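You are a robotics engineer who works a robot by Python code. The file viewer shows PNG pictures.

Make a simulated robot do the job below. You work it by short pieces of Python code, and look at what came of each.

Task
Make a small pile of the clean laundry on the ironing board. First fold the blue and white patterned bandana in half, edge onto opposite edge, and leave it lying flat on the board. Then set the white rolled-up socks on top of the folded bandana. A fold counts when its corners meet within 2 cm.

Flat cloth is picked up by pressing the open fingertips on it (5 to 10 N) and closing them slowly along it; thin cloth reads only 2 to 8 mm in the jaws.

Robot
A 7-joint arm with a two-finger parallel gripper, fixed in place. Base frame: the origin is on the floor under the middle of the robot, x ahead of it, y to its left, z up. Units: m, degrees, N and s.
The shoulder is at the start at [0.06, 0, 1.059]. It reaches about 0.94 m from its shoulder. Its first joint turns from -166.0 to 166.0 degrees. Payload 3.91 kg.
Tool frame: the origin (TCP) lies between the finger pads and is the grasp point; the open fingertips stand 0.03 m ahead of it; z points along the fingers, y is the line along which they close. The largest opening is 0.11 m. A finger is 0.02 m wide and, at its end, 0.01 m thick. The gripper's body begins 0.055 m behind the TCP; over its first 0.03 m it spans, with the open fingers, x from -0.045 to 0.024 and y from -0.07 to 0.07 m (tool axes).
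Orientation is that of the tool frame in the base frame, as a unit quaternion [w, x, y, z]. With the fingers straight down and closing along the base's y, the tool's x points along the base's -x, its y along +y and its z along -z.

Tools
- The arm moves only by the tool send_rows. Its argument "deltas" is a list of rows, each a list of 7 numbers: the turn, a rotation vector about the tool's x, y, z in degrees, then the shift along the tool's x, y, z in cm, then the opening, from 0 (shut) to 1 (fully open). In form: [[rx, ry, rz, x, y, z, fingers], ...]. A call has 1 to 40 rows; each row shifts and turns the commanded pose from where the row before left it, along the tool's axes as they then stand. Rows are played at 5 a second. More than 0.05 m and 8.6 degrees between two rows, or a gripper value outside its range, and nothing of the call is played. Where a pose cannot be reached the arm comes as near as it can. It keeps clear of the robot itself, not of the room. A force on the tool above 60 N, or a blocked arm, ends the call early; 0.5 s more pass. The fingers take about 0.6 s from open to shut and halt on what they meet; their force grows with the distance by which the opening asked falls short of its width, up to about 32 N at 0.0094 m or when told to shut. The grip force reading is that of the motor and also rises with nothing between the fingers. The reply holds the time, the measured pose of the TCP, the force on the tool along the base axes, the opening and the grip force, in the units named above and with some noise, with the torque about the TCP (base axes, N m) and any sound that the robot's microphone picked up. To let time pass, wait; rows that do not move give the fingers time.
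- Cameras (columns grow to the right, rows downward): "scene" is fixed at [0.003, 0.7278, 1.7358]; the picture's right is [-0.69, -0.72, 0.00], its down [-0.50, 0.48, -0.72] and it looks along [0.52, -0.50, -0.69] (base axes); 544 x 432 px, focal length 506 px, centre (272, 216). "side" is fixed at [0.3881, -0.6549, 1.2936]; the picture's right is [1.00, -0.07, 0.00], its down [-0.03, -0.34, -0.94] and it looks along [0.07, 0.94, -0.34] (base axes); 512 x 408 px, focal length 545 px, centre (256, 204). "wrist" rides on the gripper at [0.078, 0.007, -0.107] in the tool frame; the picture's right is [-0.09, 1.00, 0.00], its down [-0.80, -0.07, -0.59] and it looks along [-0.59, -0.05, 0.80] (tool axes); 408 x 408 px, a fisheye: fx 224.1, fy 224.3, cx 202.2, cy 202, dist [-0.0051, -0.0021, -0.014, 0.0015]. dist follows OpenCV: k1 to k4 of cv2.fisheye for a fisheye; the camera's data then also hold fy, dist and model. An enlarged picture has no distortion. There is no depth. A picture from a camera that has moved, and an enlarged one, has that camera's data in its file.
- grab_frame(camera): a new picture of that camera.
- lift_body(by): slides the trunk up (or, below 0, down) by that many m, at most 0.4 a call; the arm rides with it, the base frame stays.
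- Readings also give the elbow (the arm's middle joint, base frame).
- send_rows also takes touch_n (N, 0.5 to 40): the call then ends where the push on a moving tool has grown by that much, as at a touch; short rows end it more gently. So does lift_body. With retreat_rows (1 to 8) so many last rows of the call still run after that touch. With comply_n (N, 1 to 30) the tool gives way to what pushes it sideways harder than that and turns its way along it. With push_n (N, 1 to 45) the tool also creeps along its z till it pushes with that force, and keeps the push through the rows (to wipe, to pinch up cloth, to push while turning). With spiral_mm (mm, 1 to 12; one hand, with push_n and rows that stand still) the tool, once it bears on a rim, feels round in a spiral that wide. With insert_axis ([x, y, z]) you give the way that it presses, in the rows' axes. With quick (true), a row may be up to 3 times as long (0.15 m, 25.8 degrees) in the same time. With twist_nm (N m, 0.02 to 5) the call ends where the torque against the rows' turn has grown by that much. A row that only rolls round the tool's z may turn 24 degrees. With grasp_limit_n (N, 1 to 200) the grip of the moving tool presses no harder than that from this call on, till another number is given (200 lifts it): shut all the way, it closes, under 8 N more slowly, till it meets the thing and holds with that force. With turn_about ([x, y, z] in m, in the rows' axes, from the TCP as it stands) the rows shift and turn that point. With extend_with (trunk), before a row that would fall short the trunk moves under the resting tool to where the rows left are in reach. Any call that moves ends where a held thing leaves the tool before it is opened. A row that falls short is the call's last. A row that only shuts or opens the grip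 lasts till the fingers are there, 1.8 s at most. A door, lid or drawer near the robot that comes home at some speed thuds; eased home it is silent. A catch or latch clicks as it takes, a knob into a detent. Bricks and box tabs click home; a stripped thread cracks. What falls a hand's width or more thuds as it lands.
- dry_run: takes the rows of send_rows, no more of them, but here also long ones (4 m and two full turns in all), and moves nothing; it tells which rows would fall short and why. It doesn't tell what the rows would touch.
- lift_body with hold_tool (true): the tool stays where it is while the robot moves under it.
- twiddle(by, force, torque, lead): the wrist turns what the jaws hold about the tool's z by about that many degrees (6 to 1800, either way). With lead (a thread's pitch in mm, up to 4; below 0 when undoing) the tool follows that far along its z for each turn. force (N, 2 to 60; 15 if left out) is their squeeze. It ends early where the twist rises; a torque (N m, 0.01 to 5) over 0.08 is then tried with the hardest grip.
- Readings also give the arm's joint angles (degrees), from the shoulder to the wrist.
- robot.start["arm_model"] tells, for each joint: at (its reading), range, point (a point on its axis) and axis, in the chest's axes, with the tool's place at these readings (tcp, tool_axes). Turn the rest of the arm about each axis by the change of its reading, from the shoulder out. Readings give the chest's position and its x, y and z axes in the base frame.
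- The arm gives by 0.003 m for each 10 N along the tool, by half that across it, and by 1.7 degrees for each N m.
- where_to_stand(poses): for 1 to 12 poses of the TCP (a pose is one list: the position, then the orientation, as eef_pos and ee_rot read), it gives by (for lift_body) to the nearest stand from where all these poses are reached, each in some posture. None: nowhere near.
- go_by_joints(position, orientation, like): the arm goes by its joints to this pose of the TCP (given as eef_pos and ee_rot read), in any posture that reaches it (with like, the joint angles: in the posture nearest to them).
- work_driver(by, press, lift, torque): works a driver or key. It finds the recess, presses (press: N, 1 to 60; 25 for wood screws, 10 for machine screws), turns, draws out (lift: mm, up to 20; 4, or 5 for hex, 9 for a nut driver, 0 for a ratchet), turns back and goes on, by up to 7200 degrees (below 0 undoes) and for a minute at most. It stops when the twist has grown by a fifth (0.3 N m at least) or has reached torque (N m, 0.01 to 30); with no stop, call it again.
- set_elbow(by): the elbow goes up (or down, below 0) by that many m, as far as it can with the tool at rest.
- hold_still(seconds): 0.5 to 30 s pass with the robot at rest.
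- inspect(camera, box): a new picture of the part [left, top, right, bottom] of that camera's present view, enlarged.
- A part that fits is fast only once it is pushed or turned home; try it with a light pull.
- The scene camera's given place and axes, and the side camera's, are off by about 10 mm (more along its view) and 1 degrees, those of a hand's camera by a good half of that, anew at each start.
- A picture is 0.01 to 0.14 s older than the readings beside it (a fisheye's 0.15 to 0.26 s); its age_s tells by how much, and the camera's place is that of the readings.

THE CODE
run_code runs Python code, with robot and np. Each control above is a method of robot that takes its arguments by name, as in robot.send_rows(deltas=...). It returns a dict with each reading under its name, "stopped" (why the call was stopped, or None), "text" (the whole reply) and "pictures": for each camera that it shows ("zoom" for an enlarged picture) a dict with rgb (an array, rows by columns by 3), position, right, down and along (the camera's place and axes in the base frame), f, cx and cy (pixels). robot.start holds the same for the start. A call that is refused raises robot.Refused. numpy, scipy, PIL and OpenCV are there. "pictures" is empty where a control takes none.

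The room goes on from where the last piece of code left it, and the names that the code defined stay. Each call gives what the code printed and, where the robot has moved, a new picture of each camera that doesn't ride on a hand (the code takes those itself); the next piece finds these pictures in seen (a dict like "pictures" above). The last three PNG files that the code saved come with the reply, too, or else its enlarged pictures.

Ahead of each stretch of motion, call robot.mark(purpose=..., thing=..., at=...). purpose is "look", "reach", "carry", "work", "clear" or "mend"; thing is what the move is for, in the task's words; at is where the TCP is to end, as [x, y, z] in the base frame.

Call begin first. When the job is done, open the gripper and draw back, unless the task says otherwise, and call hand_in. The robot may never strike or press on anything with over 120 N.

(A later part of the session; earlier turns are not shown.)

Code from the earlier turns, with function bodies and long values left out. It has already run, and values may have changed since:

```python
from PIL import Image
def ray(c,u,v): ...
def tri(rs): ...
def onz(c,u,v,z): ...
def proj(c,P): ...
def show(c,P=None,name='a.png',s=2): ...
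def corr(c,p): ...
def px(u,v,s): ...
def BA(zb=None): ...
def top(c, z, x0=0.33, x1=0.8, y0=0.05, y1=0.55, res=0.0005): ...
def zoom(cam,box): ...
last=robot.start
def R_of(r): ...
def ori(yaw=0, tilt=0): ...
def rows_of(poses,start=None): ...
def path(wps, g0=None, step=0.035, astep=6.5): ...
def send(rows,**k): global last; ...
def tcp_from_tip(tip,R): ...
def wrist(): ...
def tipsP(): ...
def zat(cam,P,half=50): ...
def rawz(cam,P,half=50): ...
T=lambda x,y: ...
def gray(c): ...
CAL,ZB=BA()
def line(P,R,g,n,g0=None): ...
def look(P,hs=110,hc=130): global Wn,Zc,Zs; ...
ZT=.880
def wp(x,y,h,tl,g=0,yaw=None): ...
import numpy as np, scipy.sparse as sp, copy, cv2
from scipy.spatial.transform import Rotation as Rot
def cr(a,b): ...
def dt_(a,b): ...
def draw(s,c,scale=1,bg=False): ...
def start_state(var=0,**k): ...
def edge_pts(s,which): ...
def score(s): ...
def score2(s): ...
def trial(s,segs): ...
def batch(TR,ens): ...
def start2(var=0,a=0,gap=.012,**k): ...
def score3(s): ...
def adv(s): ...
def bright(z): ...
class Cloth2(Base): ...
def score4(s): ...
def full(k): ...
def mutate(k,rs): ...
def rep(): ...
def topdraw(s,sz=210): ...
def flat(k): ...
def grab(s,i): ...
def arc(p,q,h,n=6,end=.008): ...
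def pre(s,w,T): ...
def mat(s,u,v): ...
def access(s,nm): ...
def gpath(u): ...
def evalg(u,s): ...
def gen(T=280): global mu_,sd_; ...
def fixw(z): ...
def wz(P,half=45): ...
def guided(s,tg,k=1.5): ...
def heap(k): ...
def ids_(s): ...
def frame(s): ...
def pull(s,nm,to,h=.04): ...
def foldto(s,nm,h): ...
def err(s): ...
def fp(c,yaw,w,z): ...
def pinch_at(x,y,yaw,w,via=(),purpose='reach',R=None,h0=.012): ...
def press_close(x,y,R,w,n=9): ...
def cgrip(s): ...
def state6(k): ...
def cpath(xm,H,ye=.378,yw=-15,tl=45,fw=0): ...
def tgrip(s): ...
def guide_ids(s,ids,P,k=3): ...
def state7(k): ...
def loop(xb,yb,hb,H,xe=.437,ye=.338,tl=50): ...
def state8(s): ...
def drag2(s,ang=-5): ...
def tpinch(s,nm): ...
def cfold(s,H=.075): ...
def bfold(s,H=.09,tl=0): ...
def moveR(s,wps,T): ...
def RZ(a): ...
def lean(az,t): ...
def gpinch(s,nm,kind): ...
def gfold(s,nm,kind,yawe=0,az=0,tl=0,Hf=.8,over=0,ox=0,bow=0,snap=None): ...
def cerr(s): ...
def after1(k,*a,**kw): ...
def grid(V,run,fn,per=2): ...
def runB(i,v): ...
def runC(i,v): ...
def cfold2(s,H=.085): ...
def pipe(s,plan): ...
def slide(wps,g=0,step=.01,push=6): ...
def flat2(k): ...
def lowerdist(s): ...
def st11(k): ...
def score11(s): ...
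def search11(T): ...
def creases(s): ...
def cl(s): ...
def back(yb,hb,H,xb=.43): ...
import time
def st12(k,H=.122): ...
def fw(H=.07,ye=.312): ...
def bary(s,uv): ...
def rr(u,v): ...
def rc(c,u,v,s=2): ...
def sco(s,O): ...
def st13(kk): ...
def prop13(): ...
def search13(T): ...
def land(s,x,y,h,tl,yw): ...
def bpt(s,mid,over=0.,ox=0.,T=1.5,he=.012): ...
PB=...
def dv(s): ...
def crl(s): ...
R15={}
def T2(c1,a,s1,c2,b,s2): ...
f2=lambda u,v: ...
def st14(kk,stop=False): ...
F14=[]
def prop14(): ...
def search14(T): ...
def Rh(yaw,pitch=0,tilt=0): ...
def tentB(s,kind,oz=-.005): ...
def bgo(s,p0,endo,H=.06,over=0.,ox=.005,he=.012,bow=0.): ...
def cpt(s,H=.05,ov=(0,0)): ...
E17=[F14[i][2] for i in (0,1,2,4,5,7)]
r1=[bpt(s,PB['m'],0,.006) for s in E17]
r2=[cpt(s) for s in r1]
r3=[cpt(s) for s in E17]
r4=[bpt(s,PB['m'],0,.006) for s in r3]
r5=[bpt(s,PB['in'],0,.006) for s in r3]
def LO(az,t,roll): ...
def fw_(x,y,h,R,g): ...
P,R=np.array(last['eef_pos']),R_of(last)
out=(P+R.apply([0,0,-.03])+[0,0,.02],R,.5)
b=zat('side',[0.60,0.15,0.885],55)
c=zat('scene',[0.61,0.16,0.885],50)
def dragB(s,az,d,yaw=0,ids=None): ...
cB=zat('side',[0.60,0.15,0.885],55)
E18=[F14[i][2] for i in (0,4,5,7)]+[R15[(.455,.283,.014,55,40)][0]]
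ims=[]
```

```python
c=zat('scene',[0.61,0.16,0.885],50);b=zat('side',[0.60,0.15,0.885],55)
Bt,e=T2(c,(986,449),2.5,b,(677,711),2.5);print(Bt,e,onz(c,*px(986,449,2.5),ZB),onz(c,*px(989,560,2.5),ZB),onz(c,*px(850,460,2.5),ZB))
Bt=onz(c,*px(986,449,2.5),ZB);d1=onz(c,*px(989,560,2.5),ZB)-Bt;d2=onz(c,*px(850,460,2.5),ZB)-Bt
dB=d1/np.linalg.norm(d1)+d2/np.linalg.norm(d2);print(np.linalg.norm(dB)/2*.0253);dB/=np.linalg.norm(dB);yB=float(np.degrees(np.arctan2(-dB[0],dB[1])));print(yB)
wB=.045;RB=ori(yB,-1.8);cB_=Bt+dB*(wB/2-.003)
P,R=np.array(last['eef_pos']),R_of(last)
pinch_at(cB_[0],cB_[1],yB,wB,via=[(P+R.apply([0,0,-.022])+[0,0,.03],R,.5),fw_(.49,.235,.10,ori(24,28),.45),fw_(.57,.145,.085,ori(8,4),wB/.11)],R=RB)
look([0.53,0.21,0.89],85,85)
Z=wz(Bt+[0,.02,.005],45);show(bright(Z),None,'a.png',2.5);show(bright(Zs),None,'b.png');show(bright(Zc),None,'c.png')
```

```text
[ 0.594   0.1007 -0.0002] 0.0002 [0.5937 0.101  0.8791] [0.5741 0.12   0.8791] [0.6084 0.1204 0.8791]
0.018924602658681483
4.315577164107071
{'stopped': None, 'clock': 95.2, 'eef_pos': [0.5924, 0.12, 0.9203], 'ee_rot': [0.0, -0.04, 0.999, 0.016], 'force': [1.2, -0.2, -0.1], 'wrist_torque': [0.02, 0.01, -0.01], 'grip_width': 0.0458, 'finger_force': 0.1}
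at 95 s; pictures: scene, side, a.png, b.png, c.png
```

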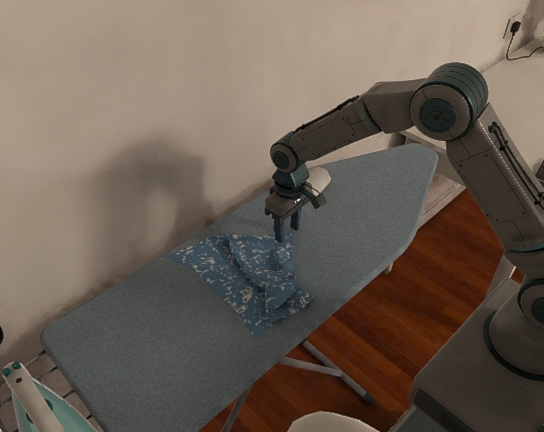

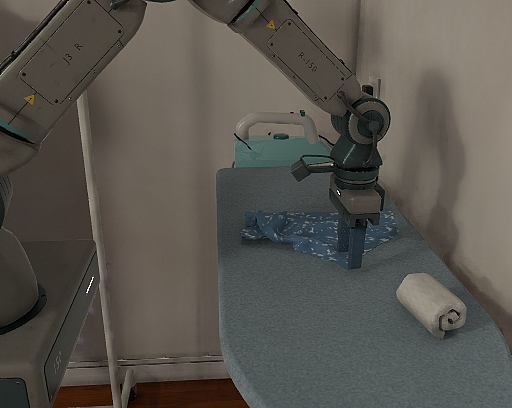

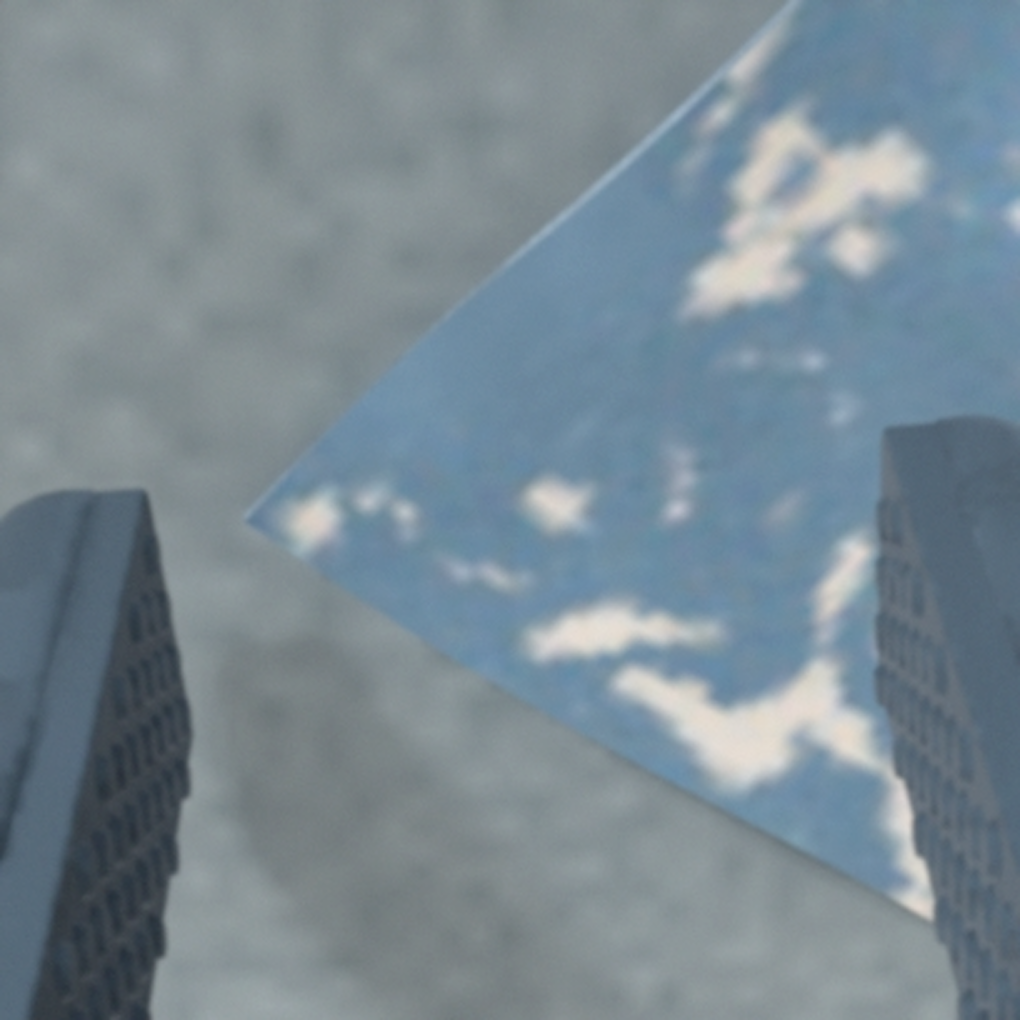

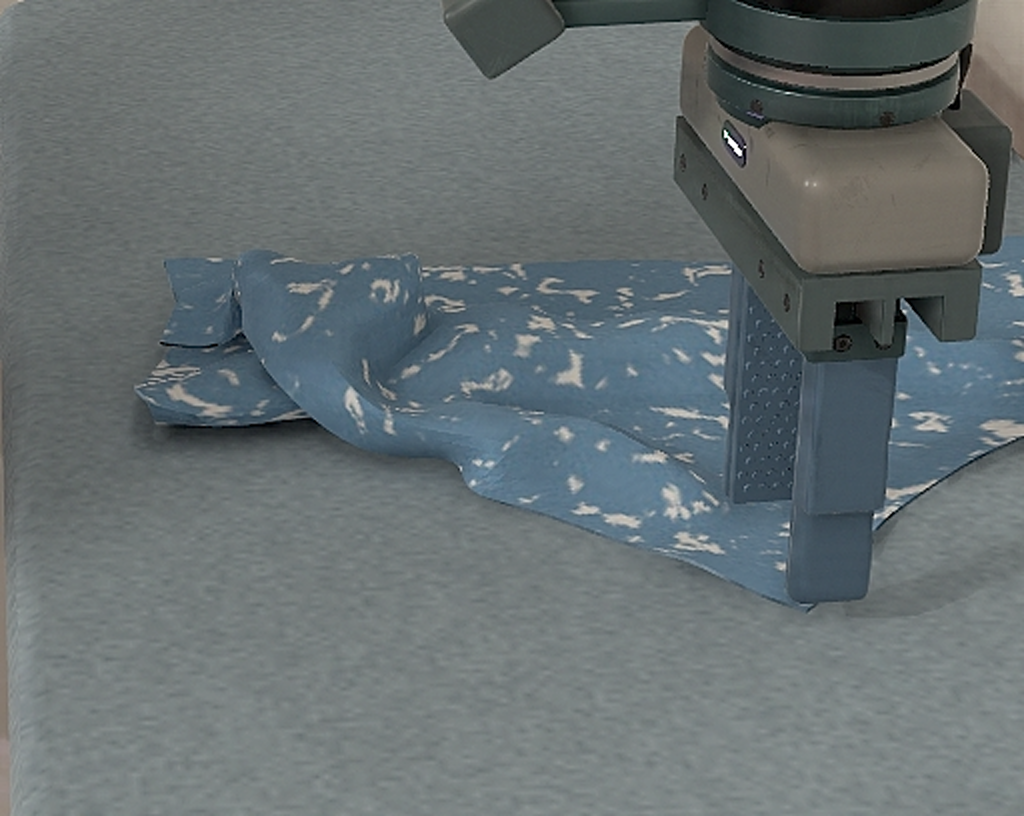

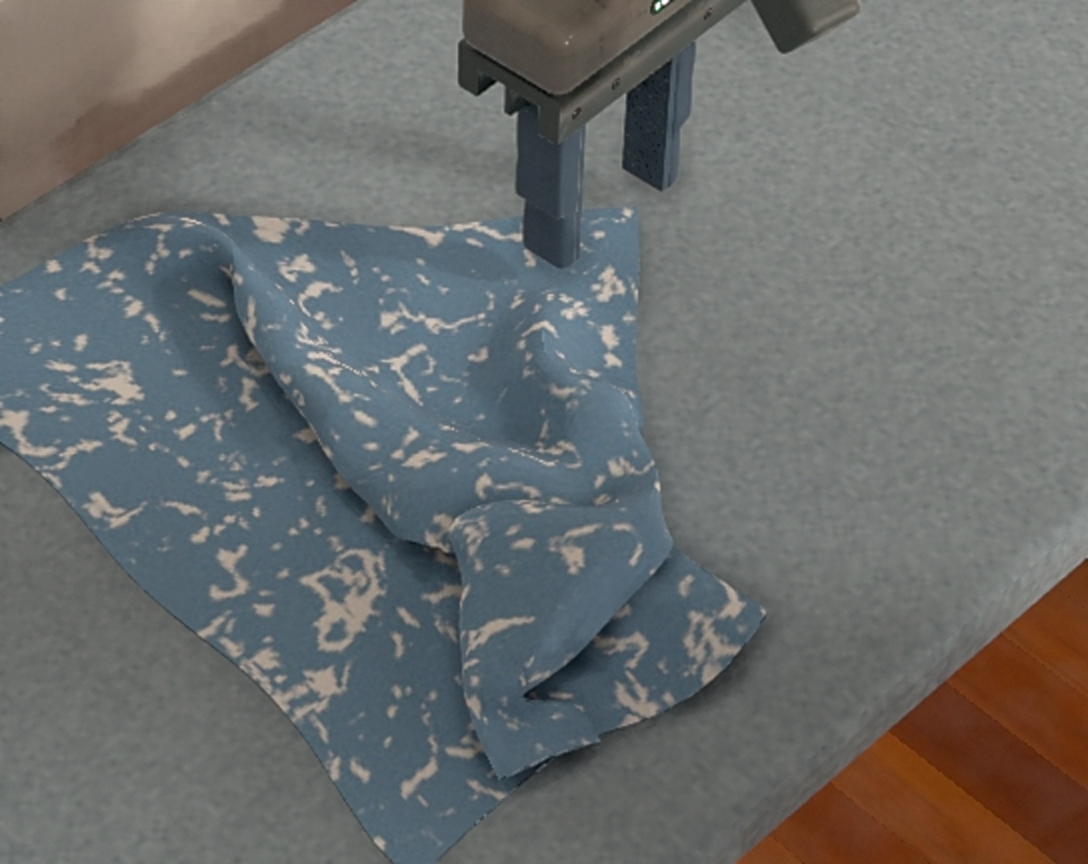

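```python
Z15,Zs15,Zc15,Wn15=Z,Zs,Zc,Wn
print('B by wrist',onz(Z,*px(244,519,2.5),ZB),T2(Z,(244,519),2.5,Zc,(637,207),2))
b15=zat('side',[0.46,0.27,0.90],42);c15=zat('scene',[0.46,0.27,0.89],45)
show(bright(b15),None,'a.png',2.5);show(bright(c15),None,'b.png',2.5)
print('tip',T2(Zs,(162,343),2,Zc,(599,741),2),'k',T2(Zs,(164,261),2,Zc,(500,778),2),'apex',T2(Zs,(135,388),2,Zc,(767,612),2),'V',T2(Zs,(238,285),2,Zc,(524,697),2))
print(np.round(np.array(tipsP()),4))
for p in (np.array(last['eef_pos'])+R_of(last).apply([.01,-.0229,.03]),np.array(last['eef_pos'])+R_of(last).apply([.01,.0229,.03])): print((proj(Z,p)[0]+.5)*2.5)
z_=wz(np.array(last['eef_pos'])+R_of(last).apply([.0,-.026,.03]),20);show(bright(z_),None,'c.png',2)
```

```text
B by wrist [0.5952 0.1026 0.8791] (array([0.5933, 0.1027, 0.002 ]), 0.0007)
tip (array([0.4307, 0.2829, 0.0033]), 0.0) k (array([0.4347, 0.3215, 0.0158]), 0.0012) apex (array([0.4202, 0.216 , 0.0191]), 0.0008) V (array([0.4543, 0.2949, 0.0166]), 0.0015)
[[0.605  0.089  0.8893]
 [0.585  0.0874 0.8893]
 [0.6042 0.0989 0.8896]
 [0.5842 0.0973 0.8896]
 [0.6005 0.1446 0.8911]
 [0.5806 0.143  0.891 ]
 [0.5997 0.1545 0.8914]
 [0.5798 0.1529 0.8914]]
[144.0074 449.1086]
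[867.9047 392.2863]
at 95 s; pictures: a.png, b.png, c.png
```

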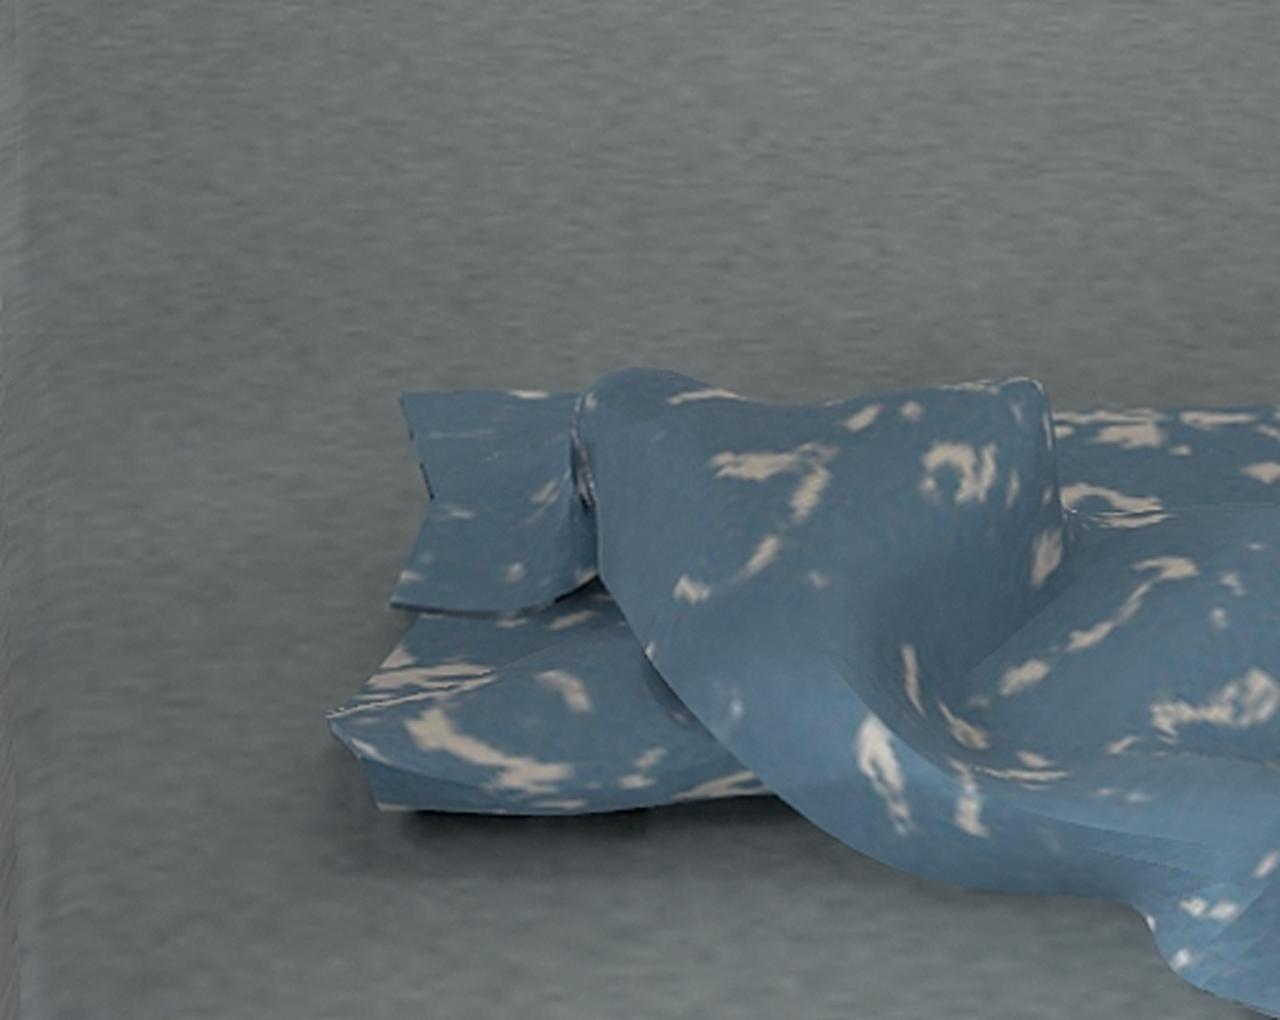

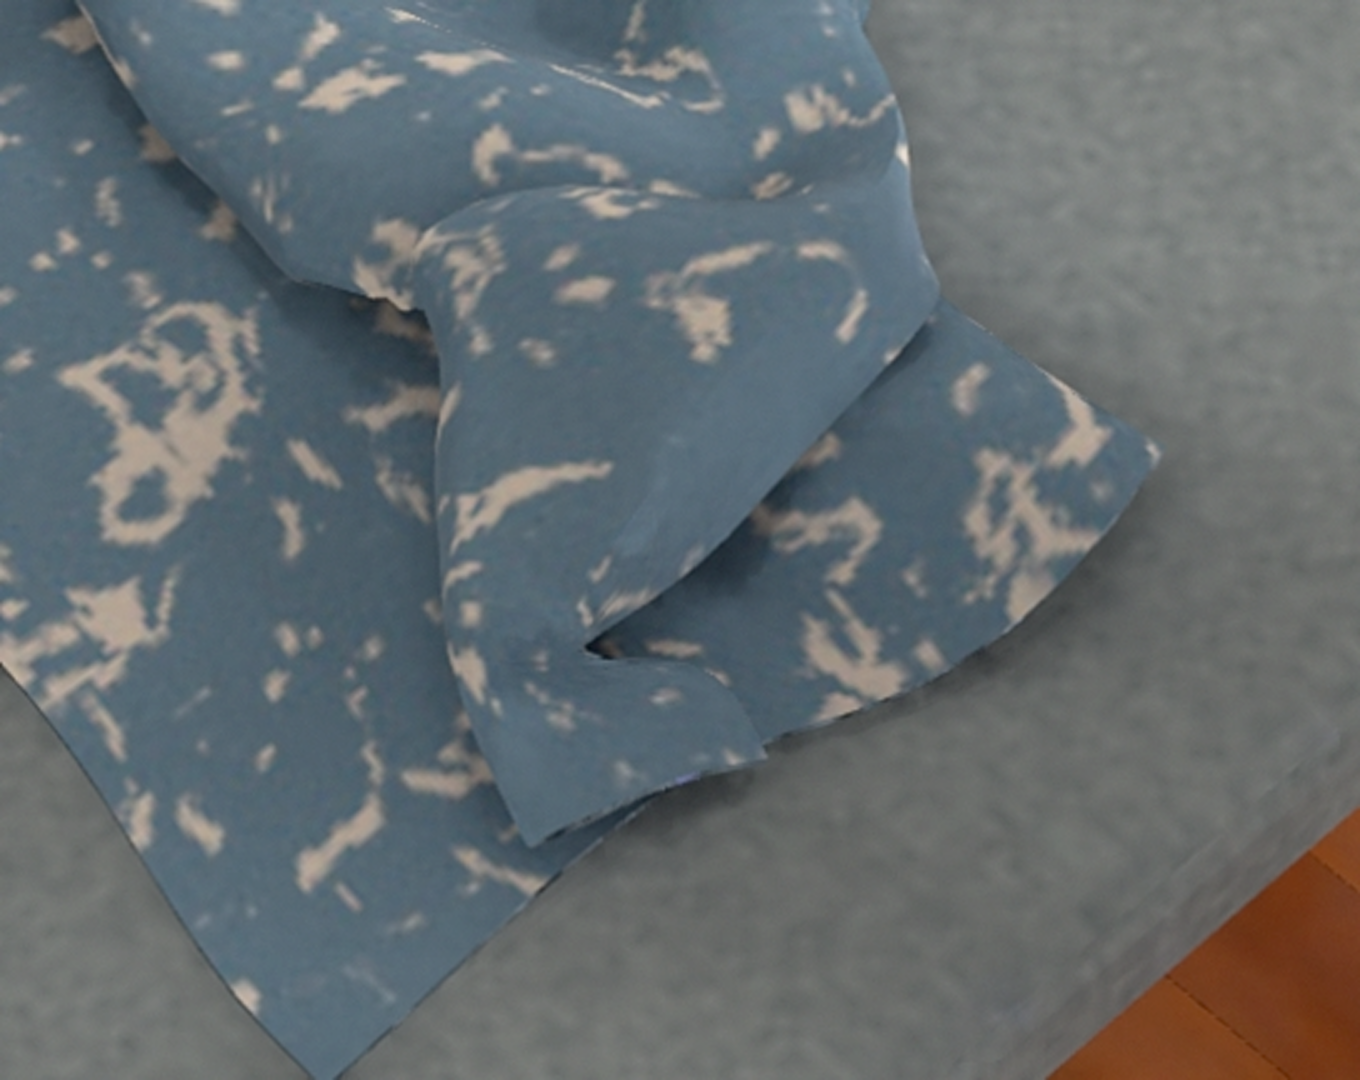

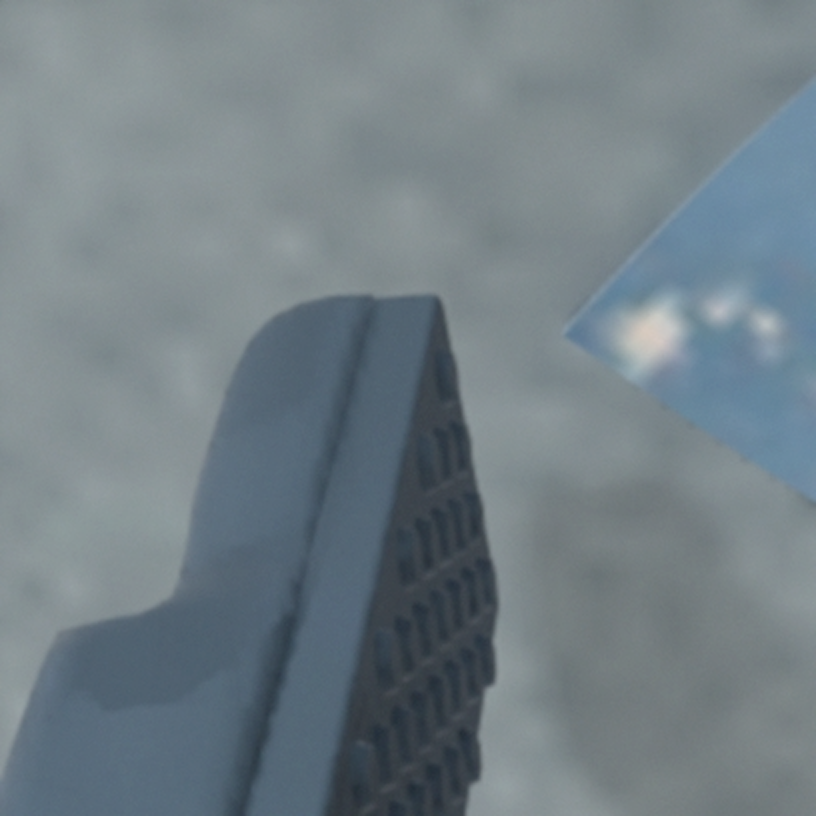

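```python
gB=wB/.11;x_,y_=cB_[0]+.0005,cB_[1]+.0005
robot.mark(purpose='reach',thing='blue and white patterned bandana',at=[float(v) for v in tcp_from_tip([x_,y_+.015,ZT+.013],RB)])
ps=line(tcp_from_tip([x_,y_,ZT+.003],RB),RB,gB,2)+[(tcp_from_tip([x_,y_,ZT+.003-.001*k],RB),RB,gB) for k in range(1,9)]
send(rows_of(ps),touch_n=1.5);assert last['stopped']
Z=wz(Bt+[0,.012,.005],35);show(bright(Z),None,'a.png',2.5);print(np.round(np.array(tipsP()),4)[2:4]);print(last['text'][:600])
```

```text
{'stopped': "stopped in row 7: the force on the tool changed by as much as was asked; the commanded pose now lies on the row's line, as far along as the tool got", 'clock': 97.1, 'eef_pos': [0.5945, 0.1197, 0.9108], 'ee_rot': [-0.001, -0.04, 0.999, 0.015], 'force': [-0.7, 0.6, 0.3], 'wrist_torque': [-0.02, 0.02, 0.01], 'grip_width': 0.0458, 'finger_force': 0.8}
[[0.6062 0.0986 0.8801]
 [0.5863 0.097  0.8801]]
clock: 97.1
eef_pos: [0.5945, 0.1197, 0.9108]
ee_rot: [-0.001, -0.04, 0.999, 0.015]
force: [-0.7, 0.6, 0.3]
wrist_torque: [-0.02, 0.02, 0.01]
grip_width: 0.0458
finger_force: 0.8
joint angles: [-12.4, 38.9, -0.6, 95.1, 2.9, 45.8, 5.4]
elbow: [0.3223, 0.0576, 1.3301]
joints allow a turn about the tool's z of: [210.0, -220.0]
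trunk travel left (down, up): [-0.504, 0.106]
chest position: [-0.0002, -0.0002, 1.0594]
chest axes: [[1.0, 0.0, 0.0], [0.0, 1.0, -0.0001], [0.0, 0.0001, 1.0]]
stopped in row 7: the force on the tool changed by as much as was asked; the commanded pose now lies on the row's
at 97 s; pictures: scene, side, a.png
```

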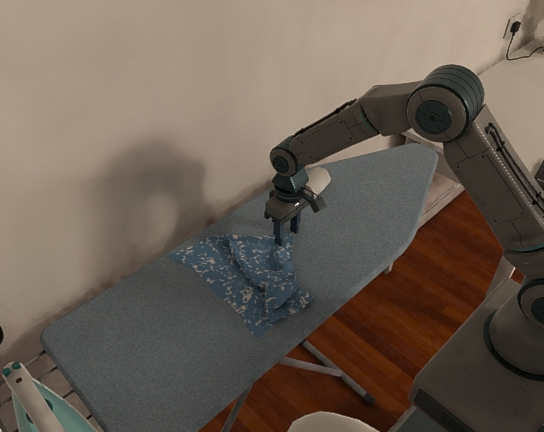

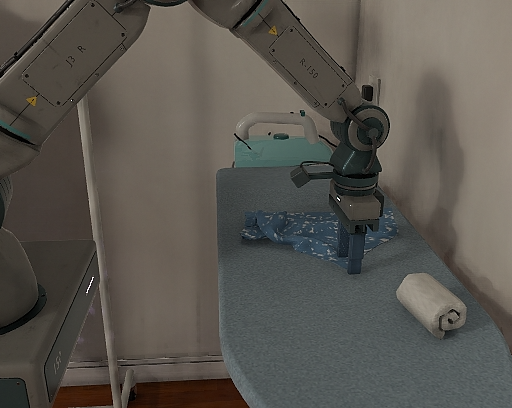

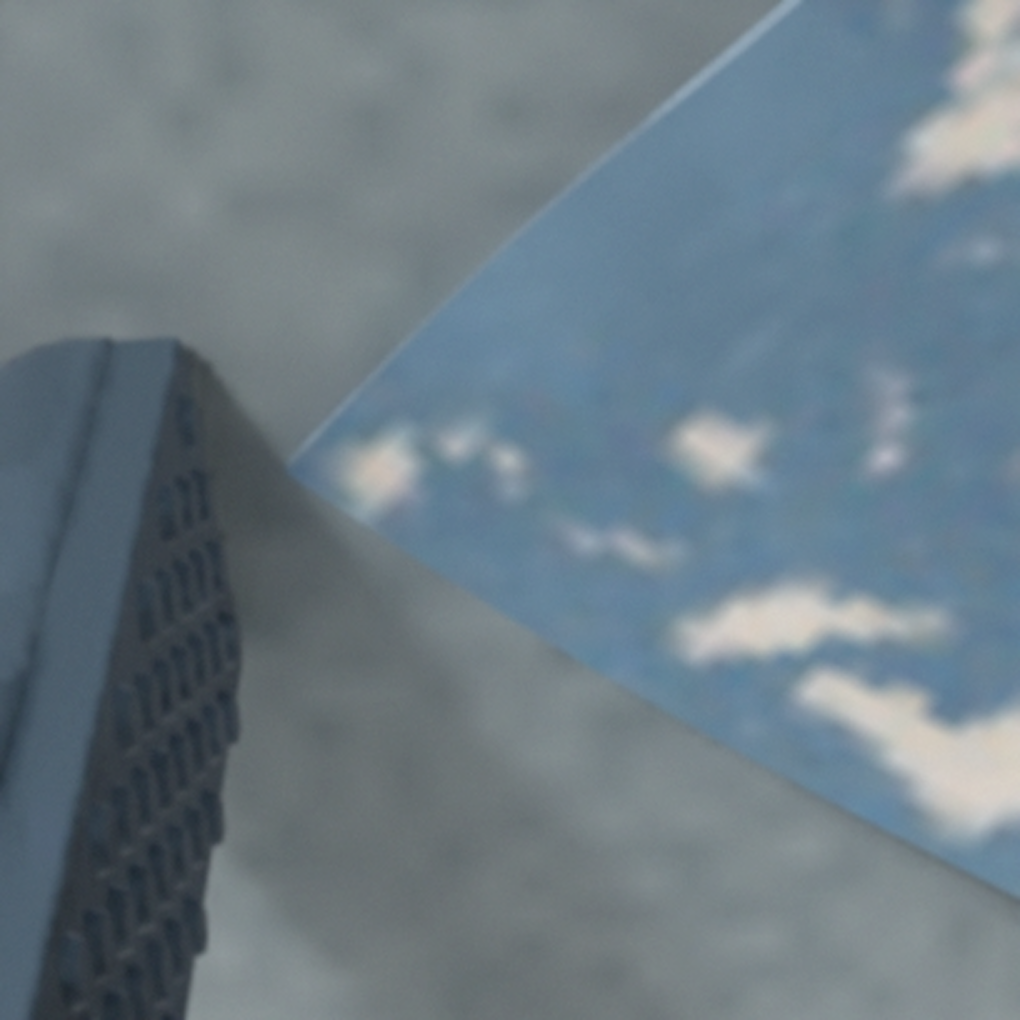

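```python
P0=np.array(last['eef_pos']);R=R_of(last);UP=np.array([0,0,1.])
print('before',onz(Z,*px(287,467,2.5),ZB+.001),onz(Z,*px(716,450,2.5),ZB+.001))
ps=[(P0+dB*a-UP*.0005,R,gB) for a in(.002,.0045,.007)]
send(rows_of(ps));Pc=ps[-1][0]
Z=wz(Bt+[0,.012,.005],35);show(bright(Z),None,'a.png',2.5);print(np.round(np.array(tipsP()),4)[2:4])
```

```text
before [0.593  0.1015 0.8801] [0.5926 0.123  0.8801]
{'stopped': None, 'clock': 98.1, 'eef_pos': [0.593, 0.1269, 0.9098], 'ee_rot': [-0.001, -0.04, 0.999, 0.015], 'force': [0.6, -1.4, 1.7], 'wrist_torque': [-0.02, 0.01, -0.01], 'grip_width': 0.0458, 'finger_force': 0.0}
[[0.6047 0.1058 0.8791]
 [0.5848 0.1042 0.8791]]
at 98 s; pictures: scene, side, a.png
```

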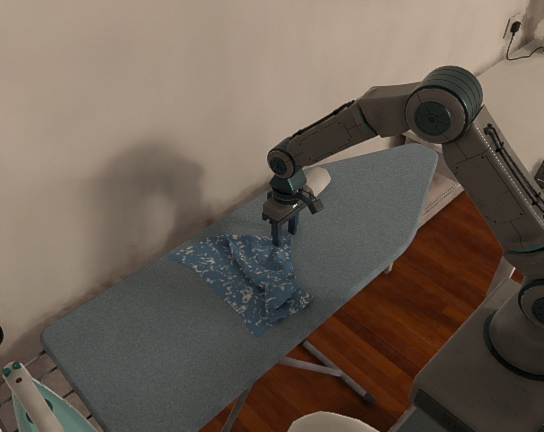

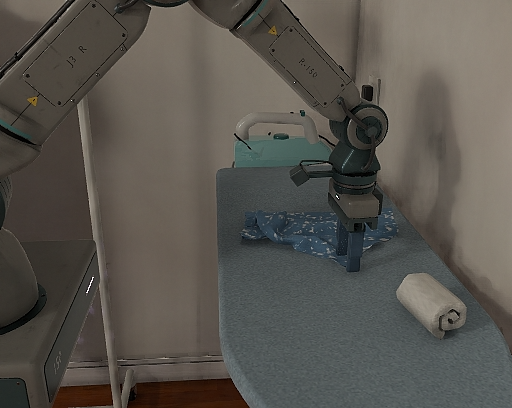

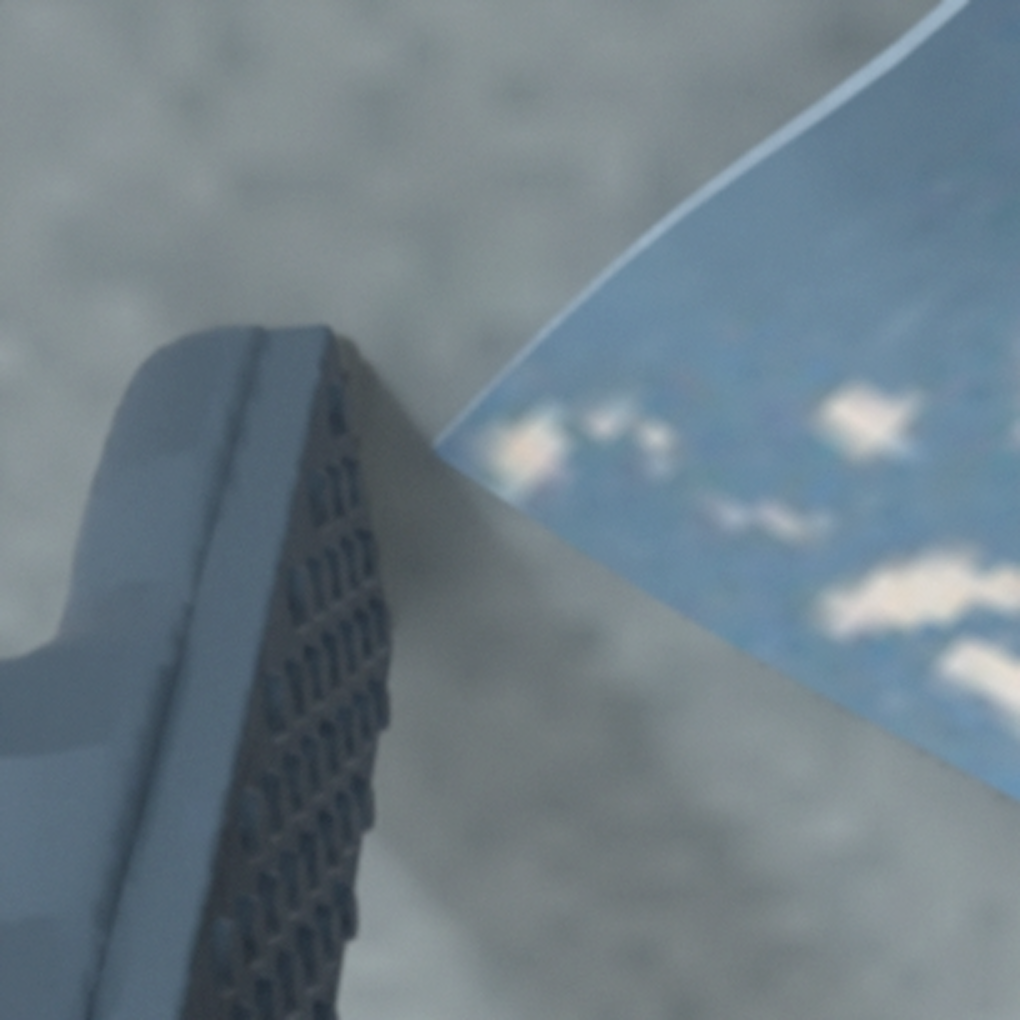

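```python
R=R_of(last);P=np.array(last['eef_pos']);piv=P+R.apply([0,.0229,.03])
R2=R*Rot.from_euler('x',1.8,degrees=True);w2=.0405
print('tilt check',R2.apply([0,1,0])[2],R.apply([0,1,0])[2]);assert R2.apply([0,1,0])[2]>R.apply([0,1,0])[2]
P1=piv-R2.apply([0,.0229,.03]);P2=piv-R2.apply([0,w2/2+.0004,.03])
send(rows_of([(P1,R2,gB),(P2,R2,w2/.11),(P2,R2,w2/.11),(P2,R2,w2/.11)]))
Z=wz(Bt+[0,.025,.005],45);show(bright(Z),None,'a.png',2.5);print(np.round(np.array(tipsP()),4))
show(bright(zat('side',Bt+[0,.01,.01],42)),None,'b.png',2)
```

```text
tilt check -0.0013561898355557843 0.03005519954952206
Traceback (most recent call last):
  File "code103", line 3, in <module>
    print('tilt check',R2.apply([0,1,0])[2],R.apply([0,1,0])[2]);assert R2.apply([0,1,0])[2]>R.apply([0,1,0])[2]
                                                                        ^^^^^^^^^^^^^^^^^^^^^^^^^^^^^^^^^^^^^^^^
AssertionError
at 98 s; pictures: none, as the robot has not moved
```

```python
R2=R*Rot.from_euler('x',-1.8,degrees=True);assert R2.apply([0,1,0])[2]>R.apply([0,1,0])[2]
P1=piv-R2.apply([0,.0229,.03]);P2=piv-R2.apply([0,w2/2+.0004,.03])
send(rows_of([(P1,R2,gB),(P2,R2,w2/.11),(P2,R2,w2/.11),(P2,R2,w2/.11)]))
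Z=wz(Bt+[0,.025,.005],45);show(bright(Z),None,'a.png',2.5);print(np.round(np.array(tipsP()),4))
show(bright(zat('side',Bt+[0,.01,.01],42)),None,'b.png',2)
```

```text
{'stopped': None, 'clock': 99.2, 'eef_pos': [0.5945, 0.1269, 0.912], 'ee_rot': [-0.001, -0.037, 0.999, 0.03], 'force': [1.2, -2.7, 4.5], 'wrist_torque': [-0.22, -0.03, 0.05], 'grip_width': 0.0406, 'finger_force': 1.6}
[[0.6066 0.0993 0.8802]
 [0.5866 0.0978 0.8802]
 [0.6058 0.1092 0.8808]
 [0.5859 0.1077 0.8808]
 [0.6028 0.1496 0.8833]
 [0.5829 0.1482 0.8833]
 [0.6021 0.1596 0.8839]
 [0.5822 0.1581 0.8839]]
at 99 s; pictures: scene, side, a.png, b.png
```

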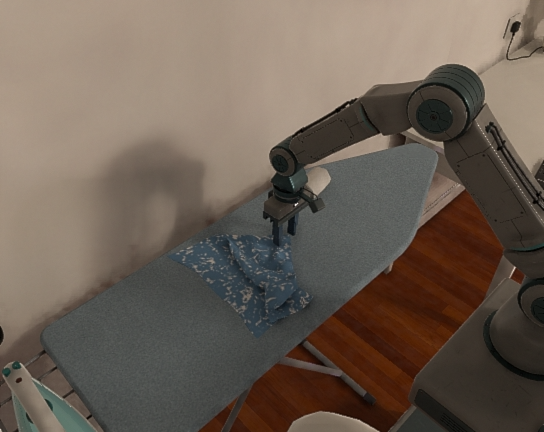

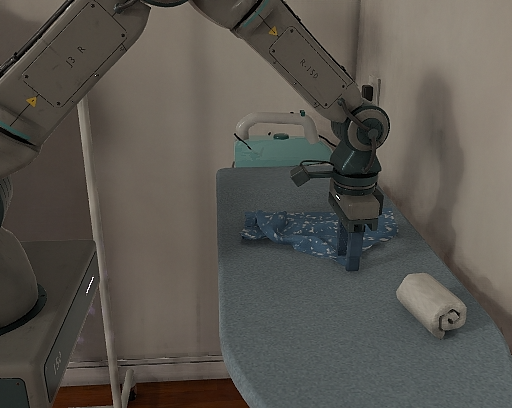

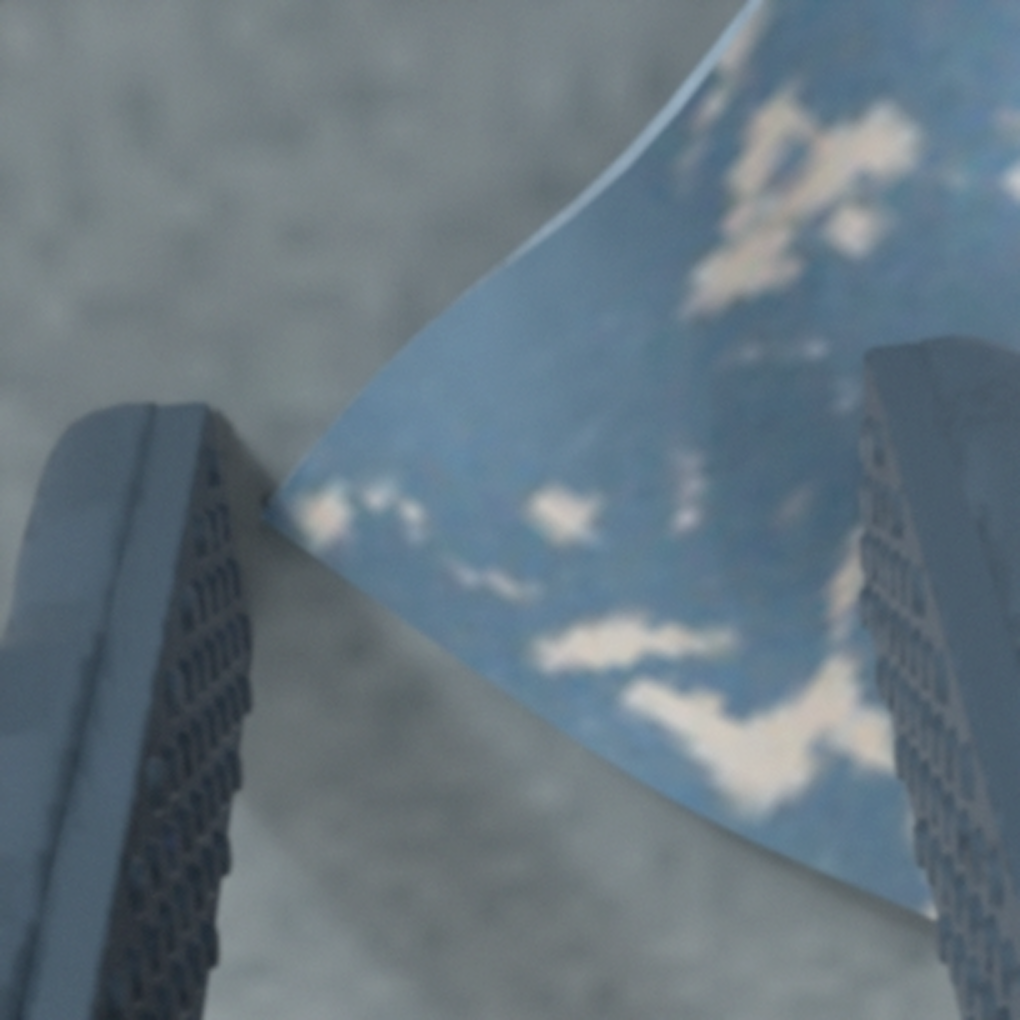

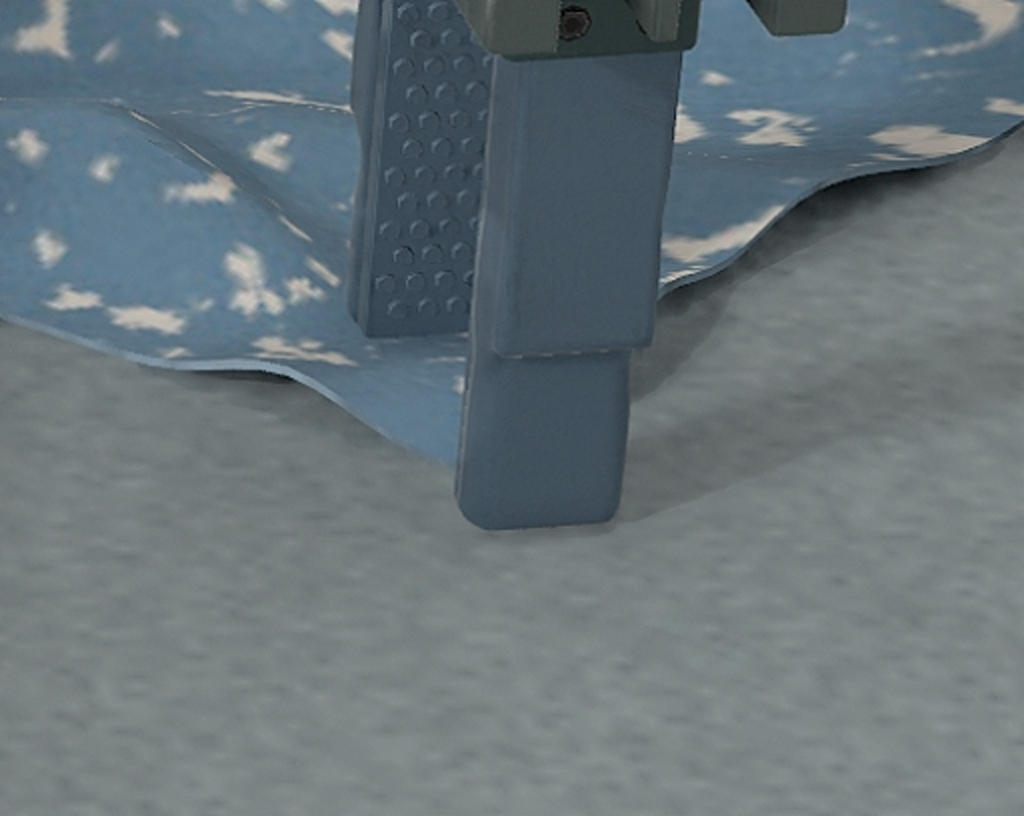

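```python
P0=np.array(last['eef_pos']);R=R_of(last);g_=w2/.11
ps=[(P0+dB*a*.001+UP*(z_+1.3)*.001,R,g_) for z_,a in((2,.2),(5,1.5),(8,3.5),(11,6),(13,8.2))]
send(rows_of(ps))
Z=wz(Bt+[0,.028,.01],45);show(bright(Z),None,'a.png',2.5);print(np.round(np.array(tipsP()),4)[2:4])
show(bright(zat('side',Bt+[0,.01,.01],42)),None,'b.png',2)
```

```text
{'stopped': None, 'clock': 100.5, 'eef_pos': [0.5923, 0.1364, 0.9247], 'ee_rot': [-0.002, -0.036, 0.999, 0.033], 'force': [0.5, 0.1, -1.1], 'wrist_torque': [0.0, 0.02, -0.01], 'grip_width': 0.0402, 'finger_force': 0.2}
[[0.6035 0.1191 0.8934]
 [0.5836 0.1176 0.8935]]
at 101 s; pictures: scene, side, a.png, b.png
```

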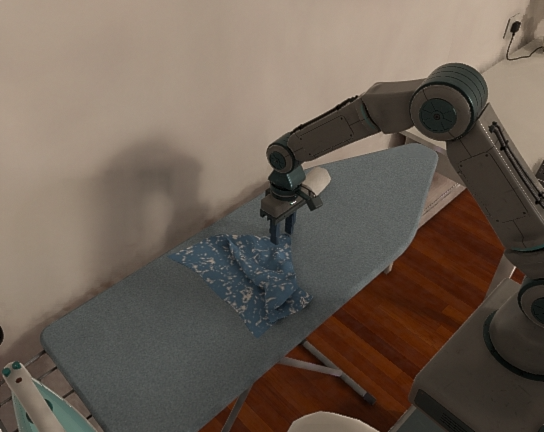

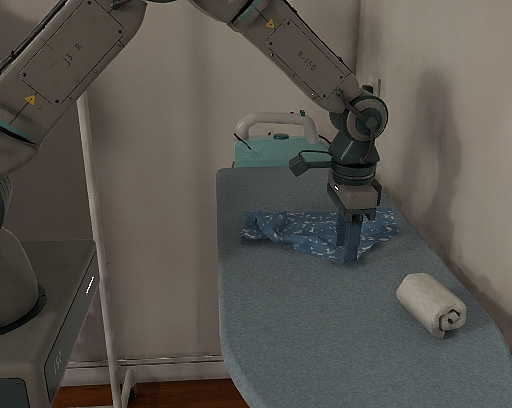

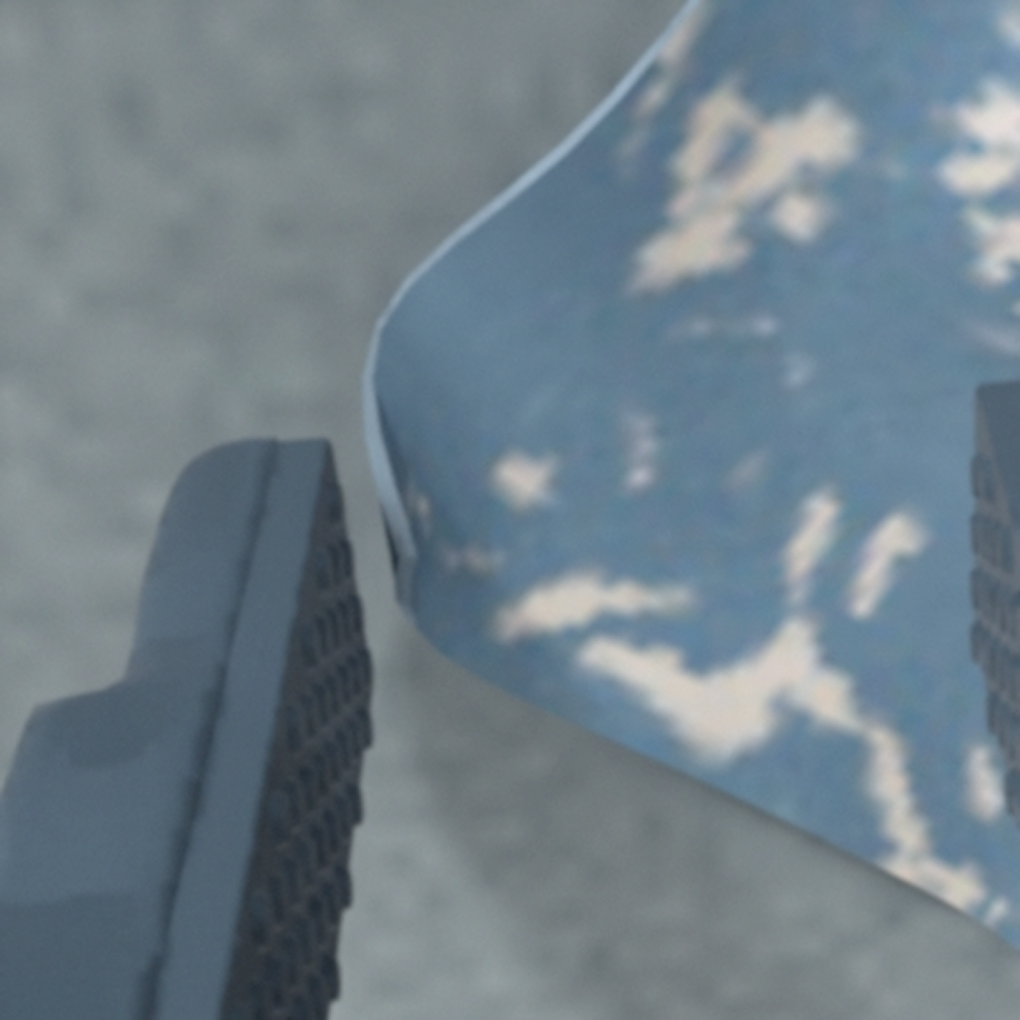

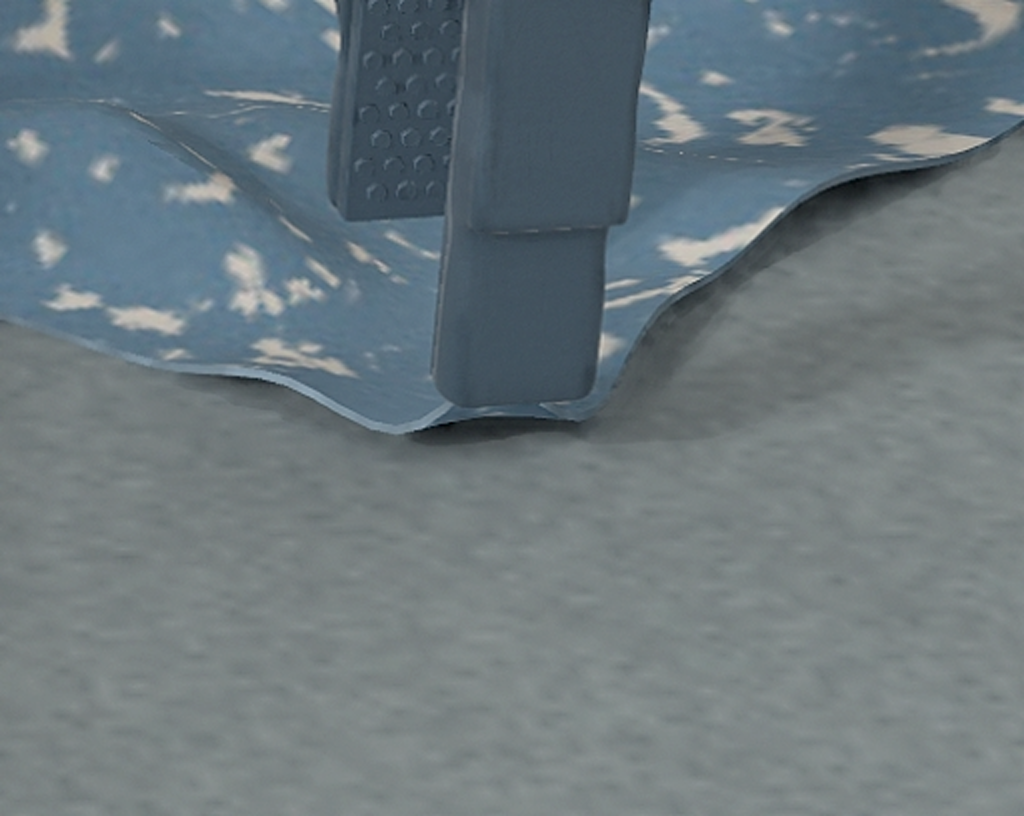

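```python
P0=np.array(last['eef_pos']);R=R_of(last);w0=last['grip_width']
ps=[(P0+dB*(a*.001-(w0-w_)/2)-UP*z_*.001,R,w_/.11) for z_,a,w_ in((1.5,1,w2),(4,1.6,w2),(6.5,2,.036),(8,2,.031),(8,2,.026),(8,2,.021))]
send(rows_of(ps))
Z=wz(Bt+[0,.028,.01],40);show(bright(Z),None,'a.png',2.5);print(np.round(np.array(tipsP()),4)[2:6])
show(bright(zat('side',Bt+[0,.01,.01],42)),None,'b.png',2);show(bright(zat('scene',Bt+[0,.02,.01],45)),None,'c.png',2)
```

```text
{'stopped': None, 'clock': 102.1, 'eef_pos': [0.5935, 0.1289, 0.9148], 'ee_rot': [-0.002, -0.037, 0.999, 0.034], 'force': [0.3, -0.5, -1.6], 'wrist_torque': [-0.01, -0.02, 0.03], 'grip_width': 0.0206, 'finger_force': 0.1}
[[0.604  0.1214 0.8842]
 [0.5841 0.1199 0.8842]
 [0.6025 0.1419 0.8856]
 [0.5826 0.1404 0.8856]]
at 102 s; pictures: scene, side, a.png, b.png, c.png
```

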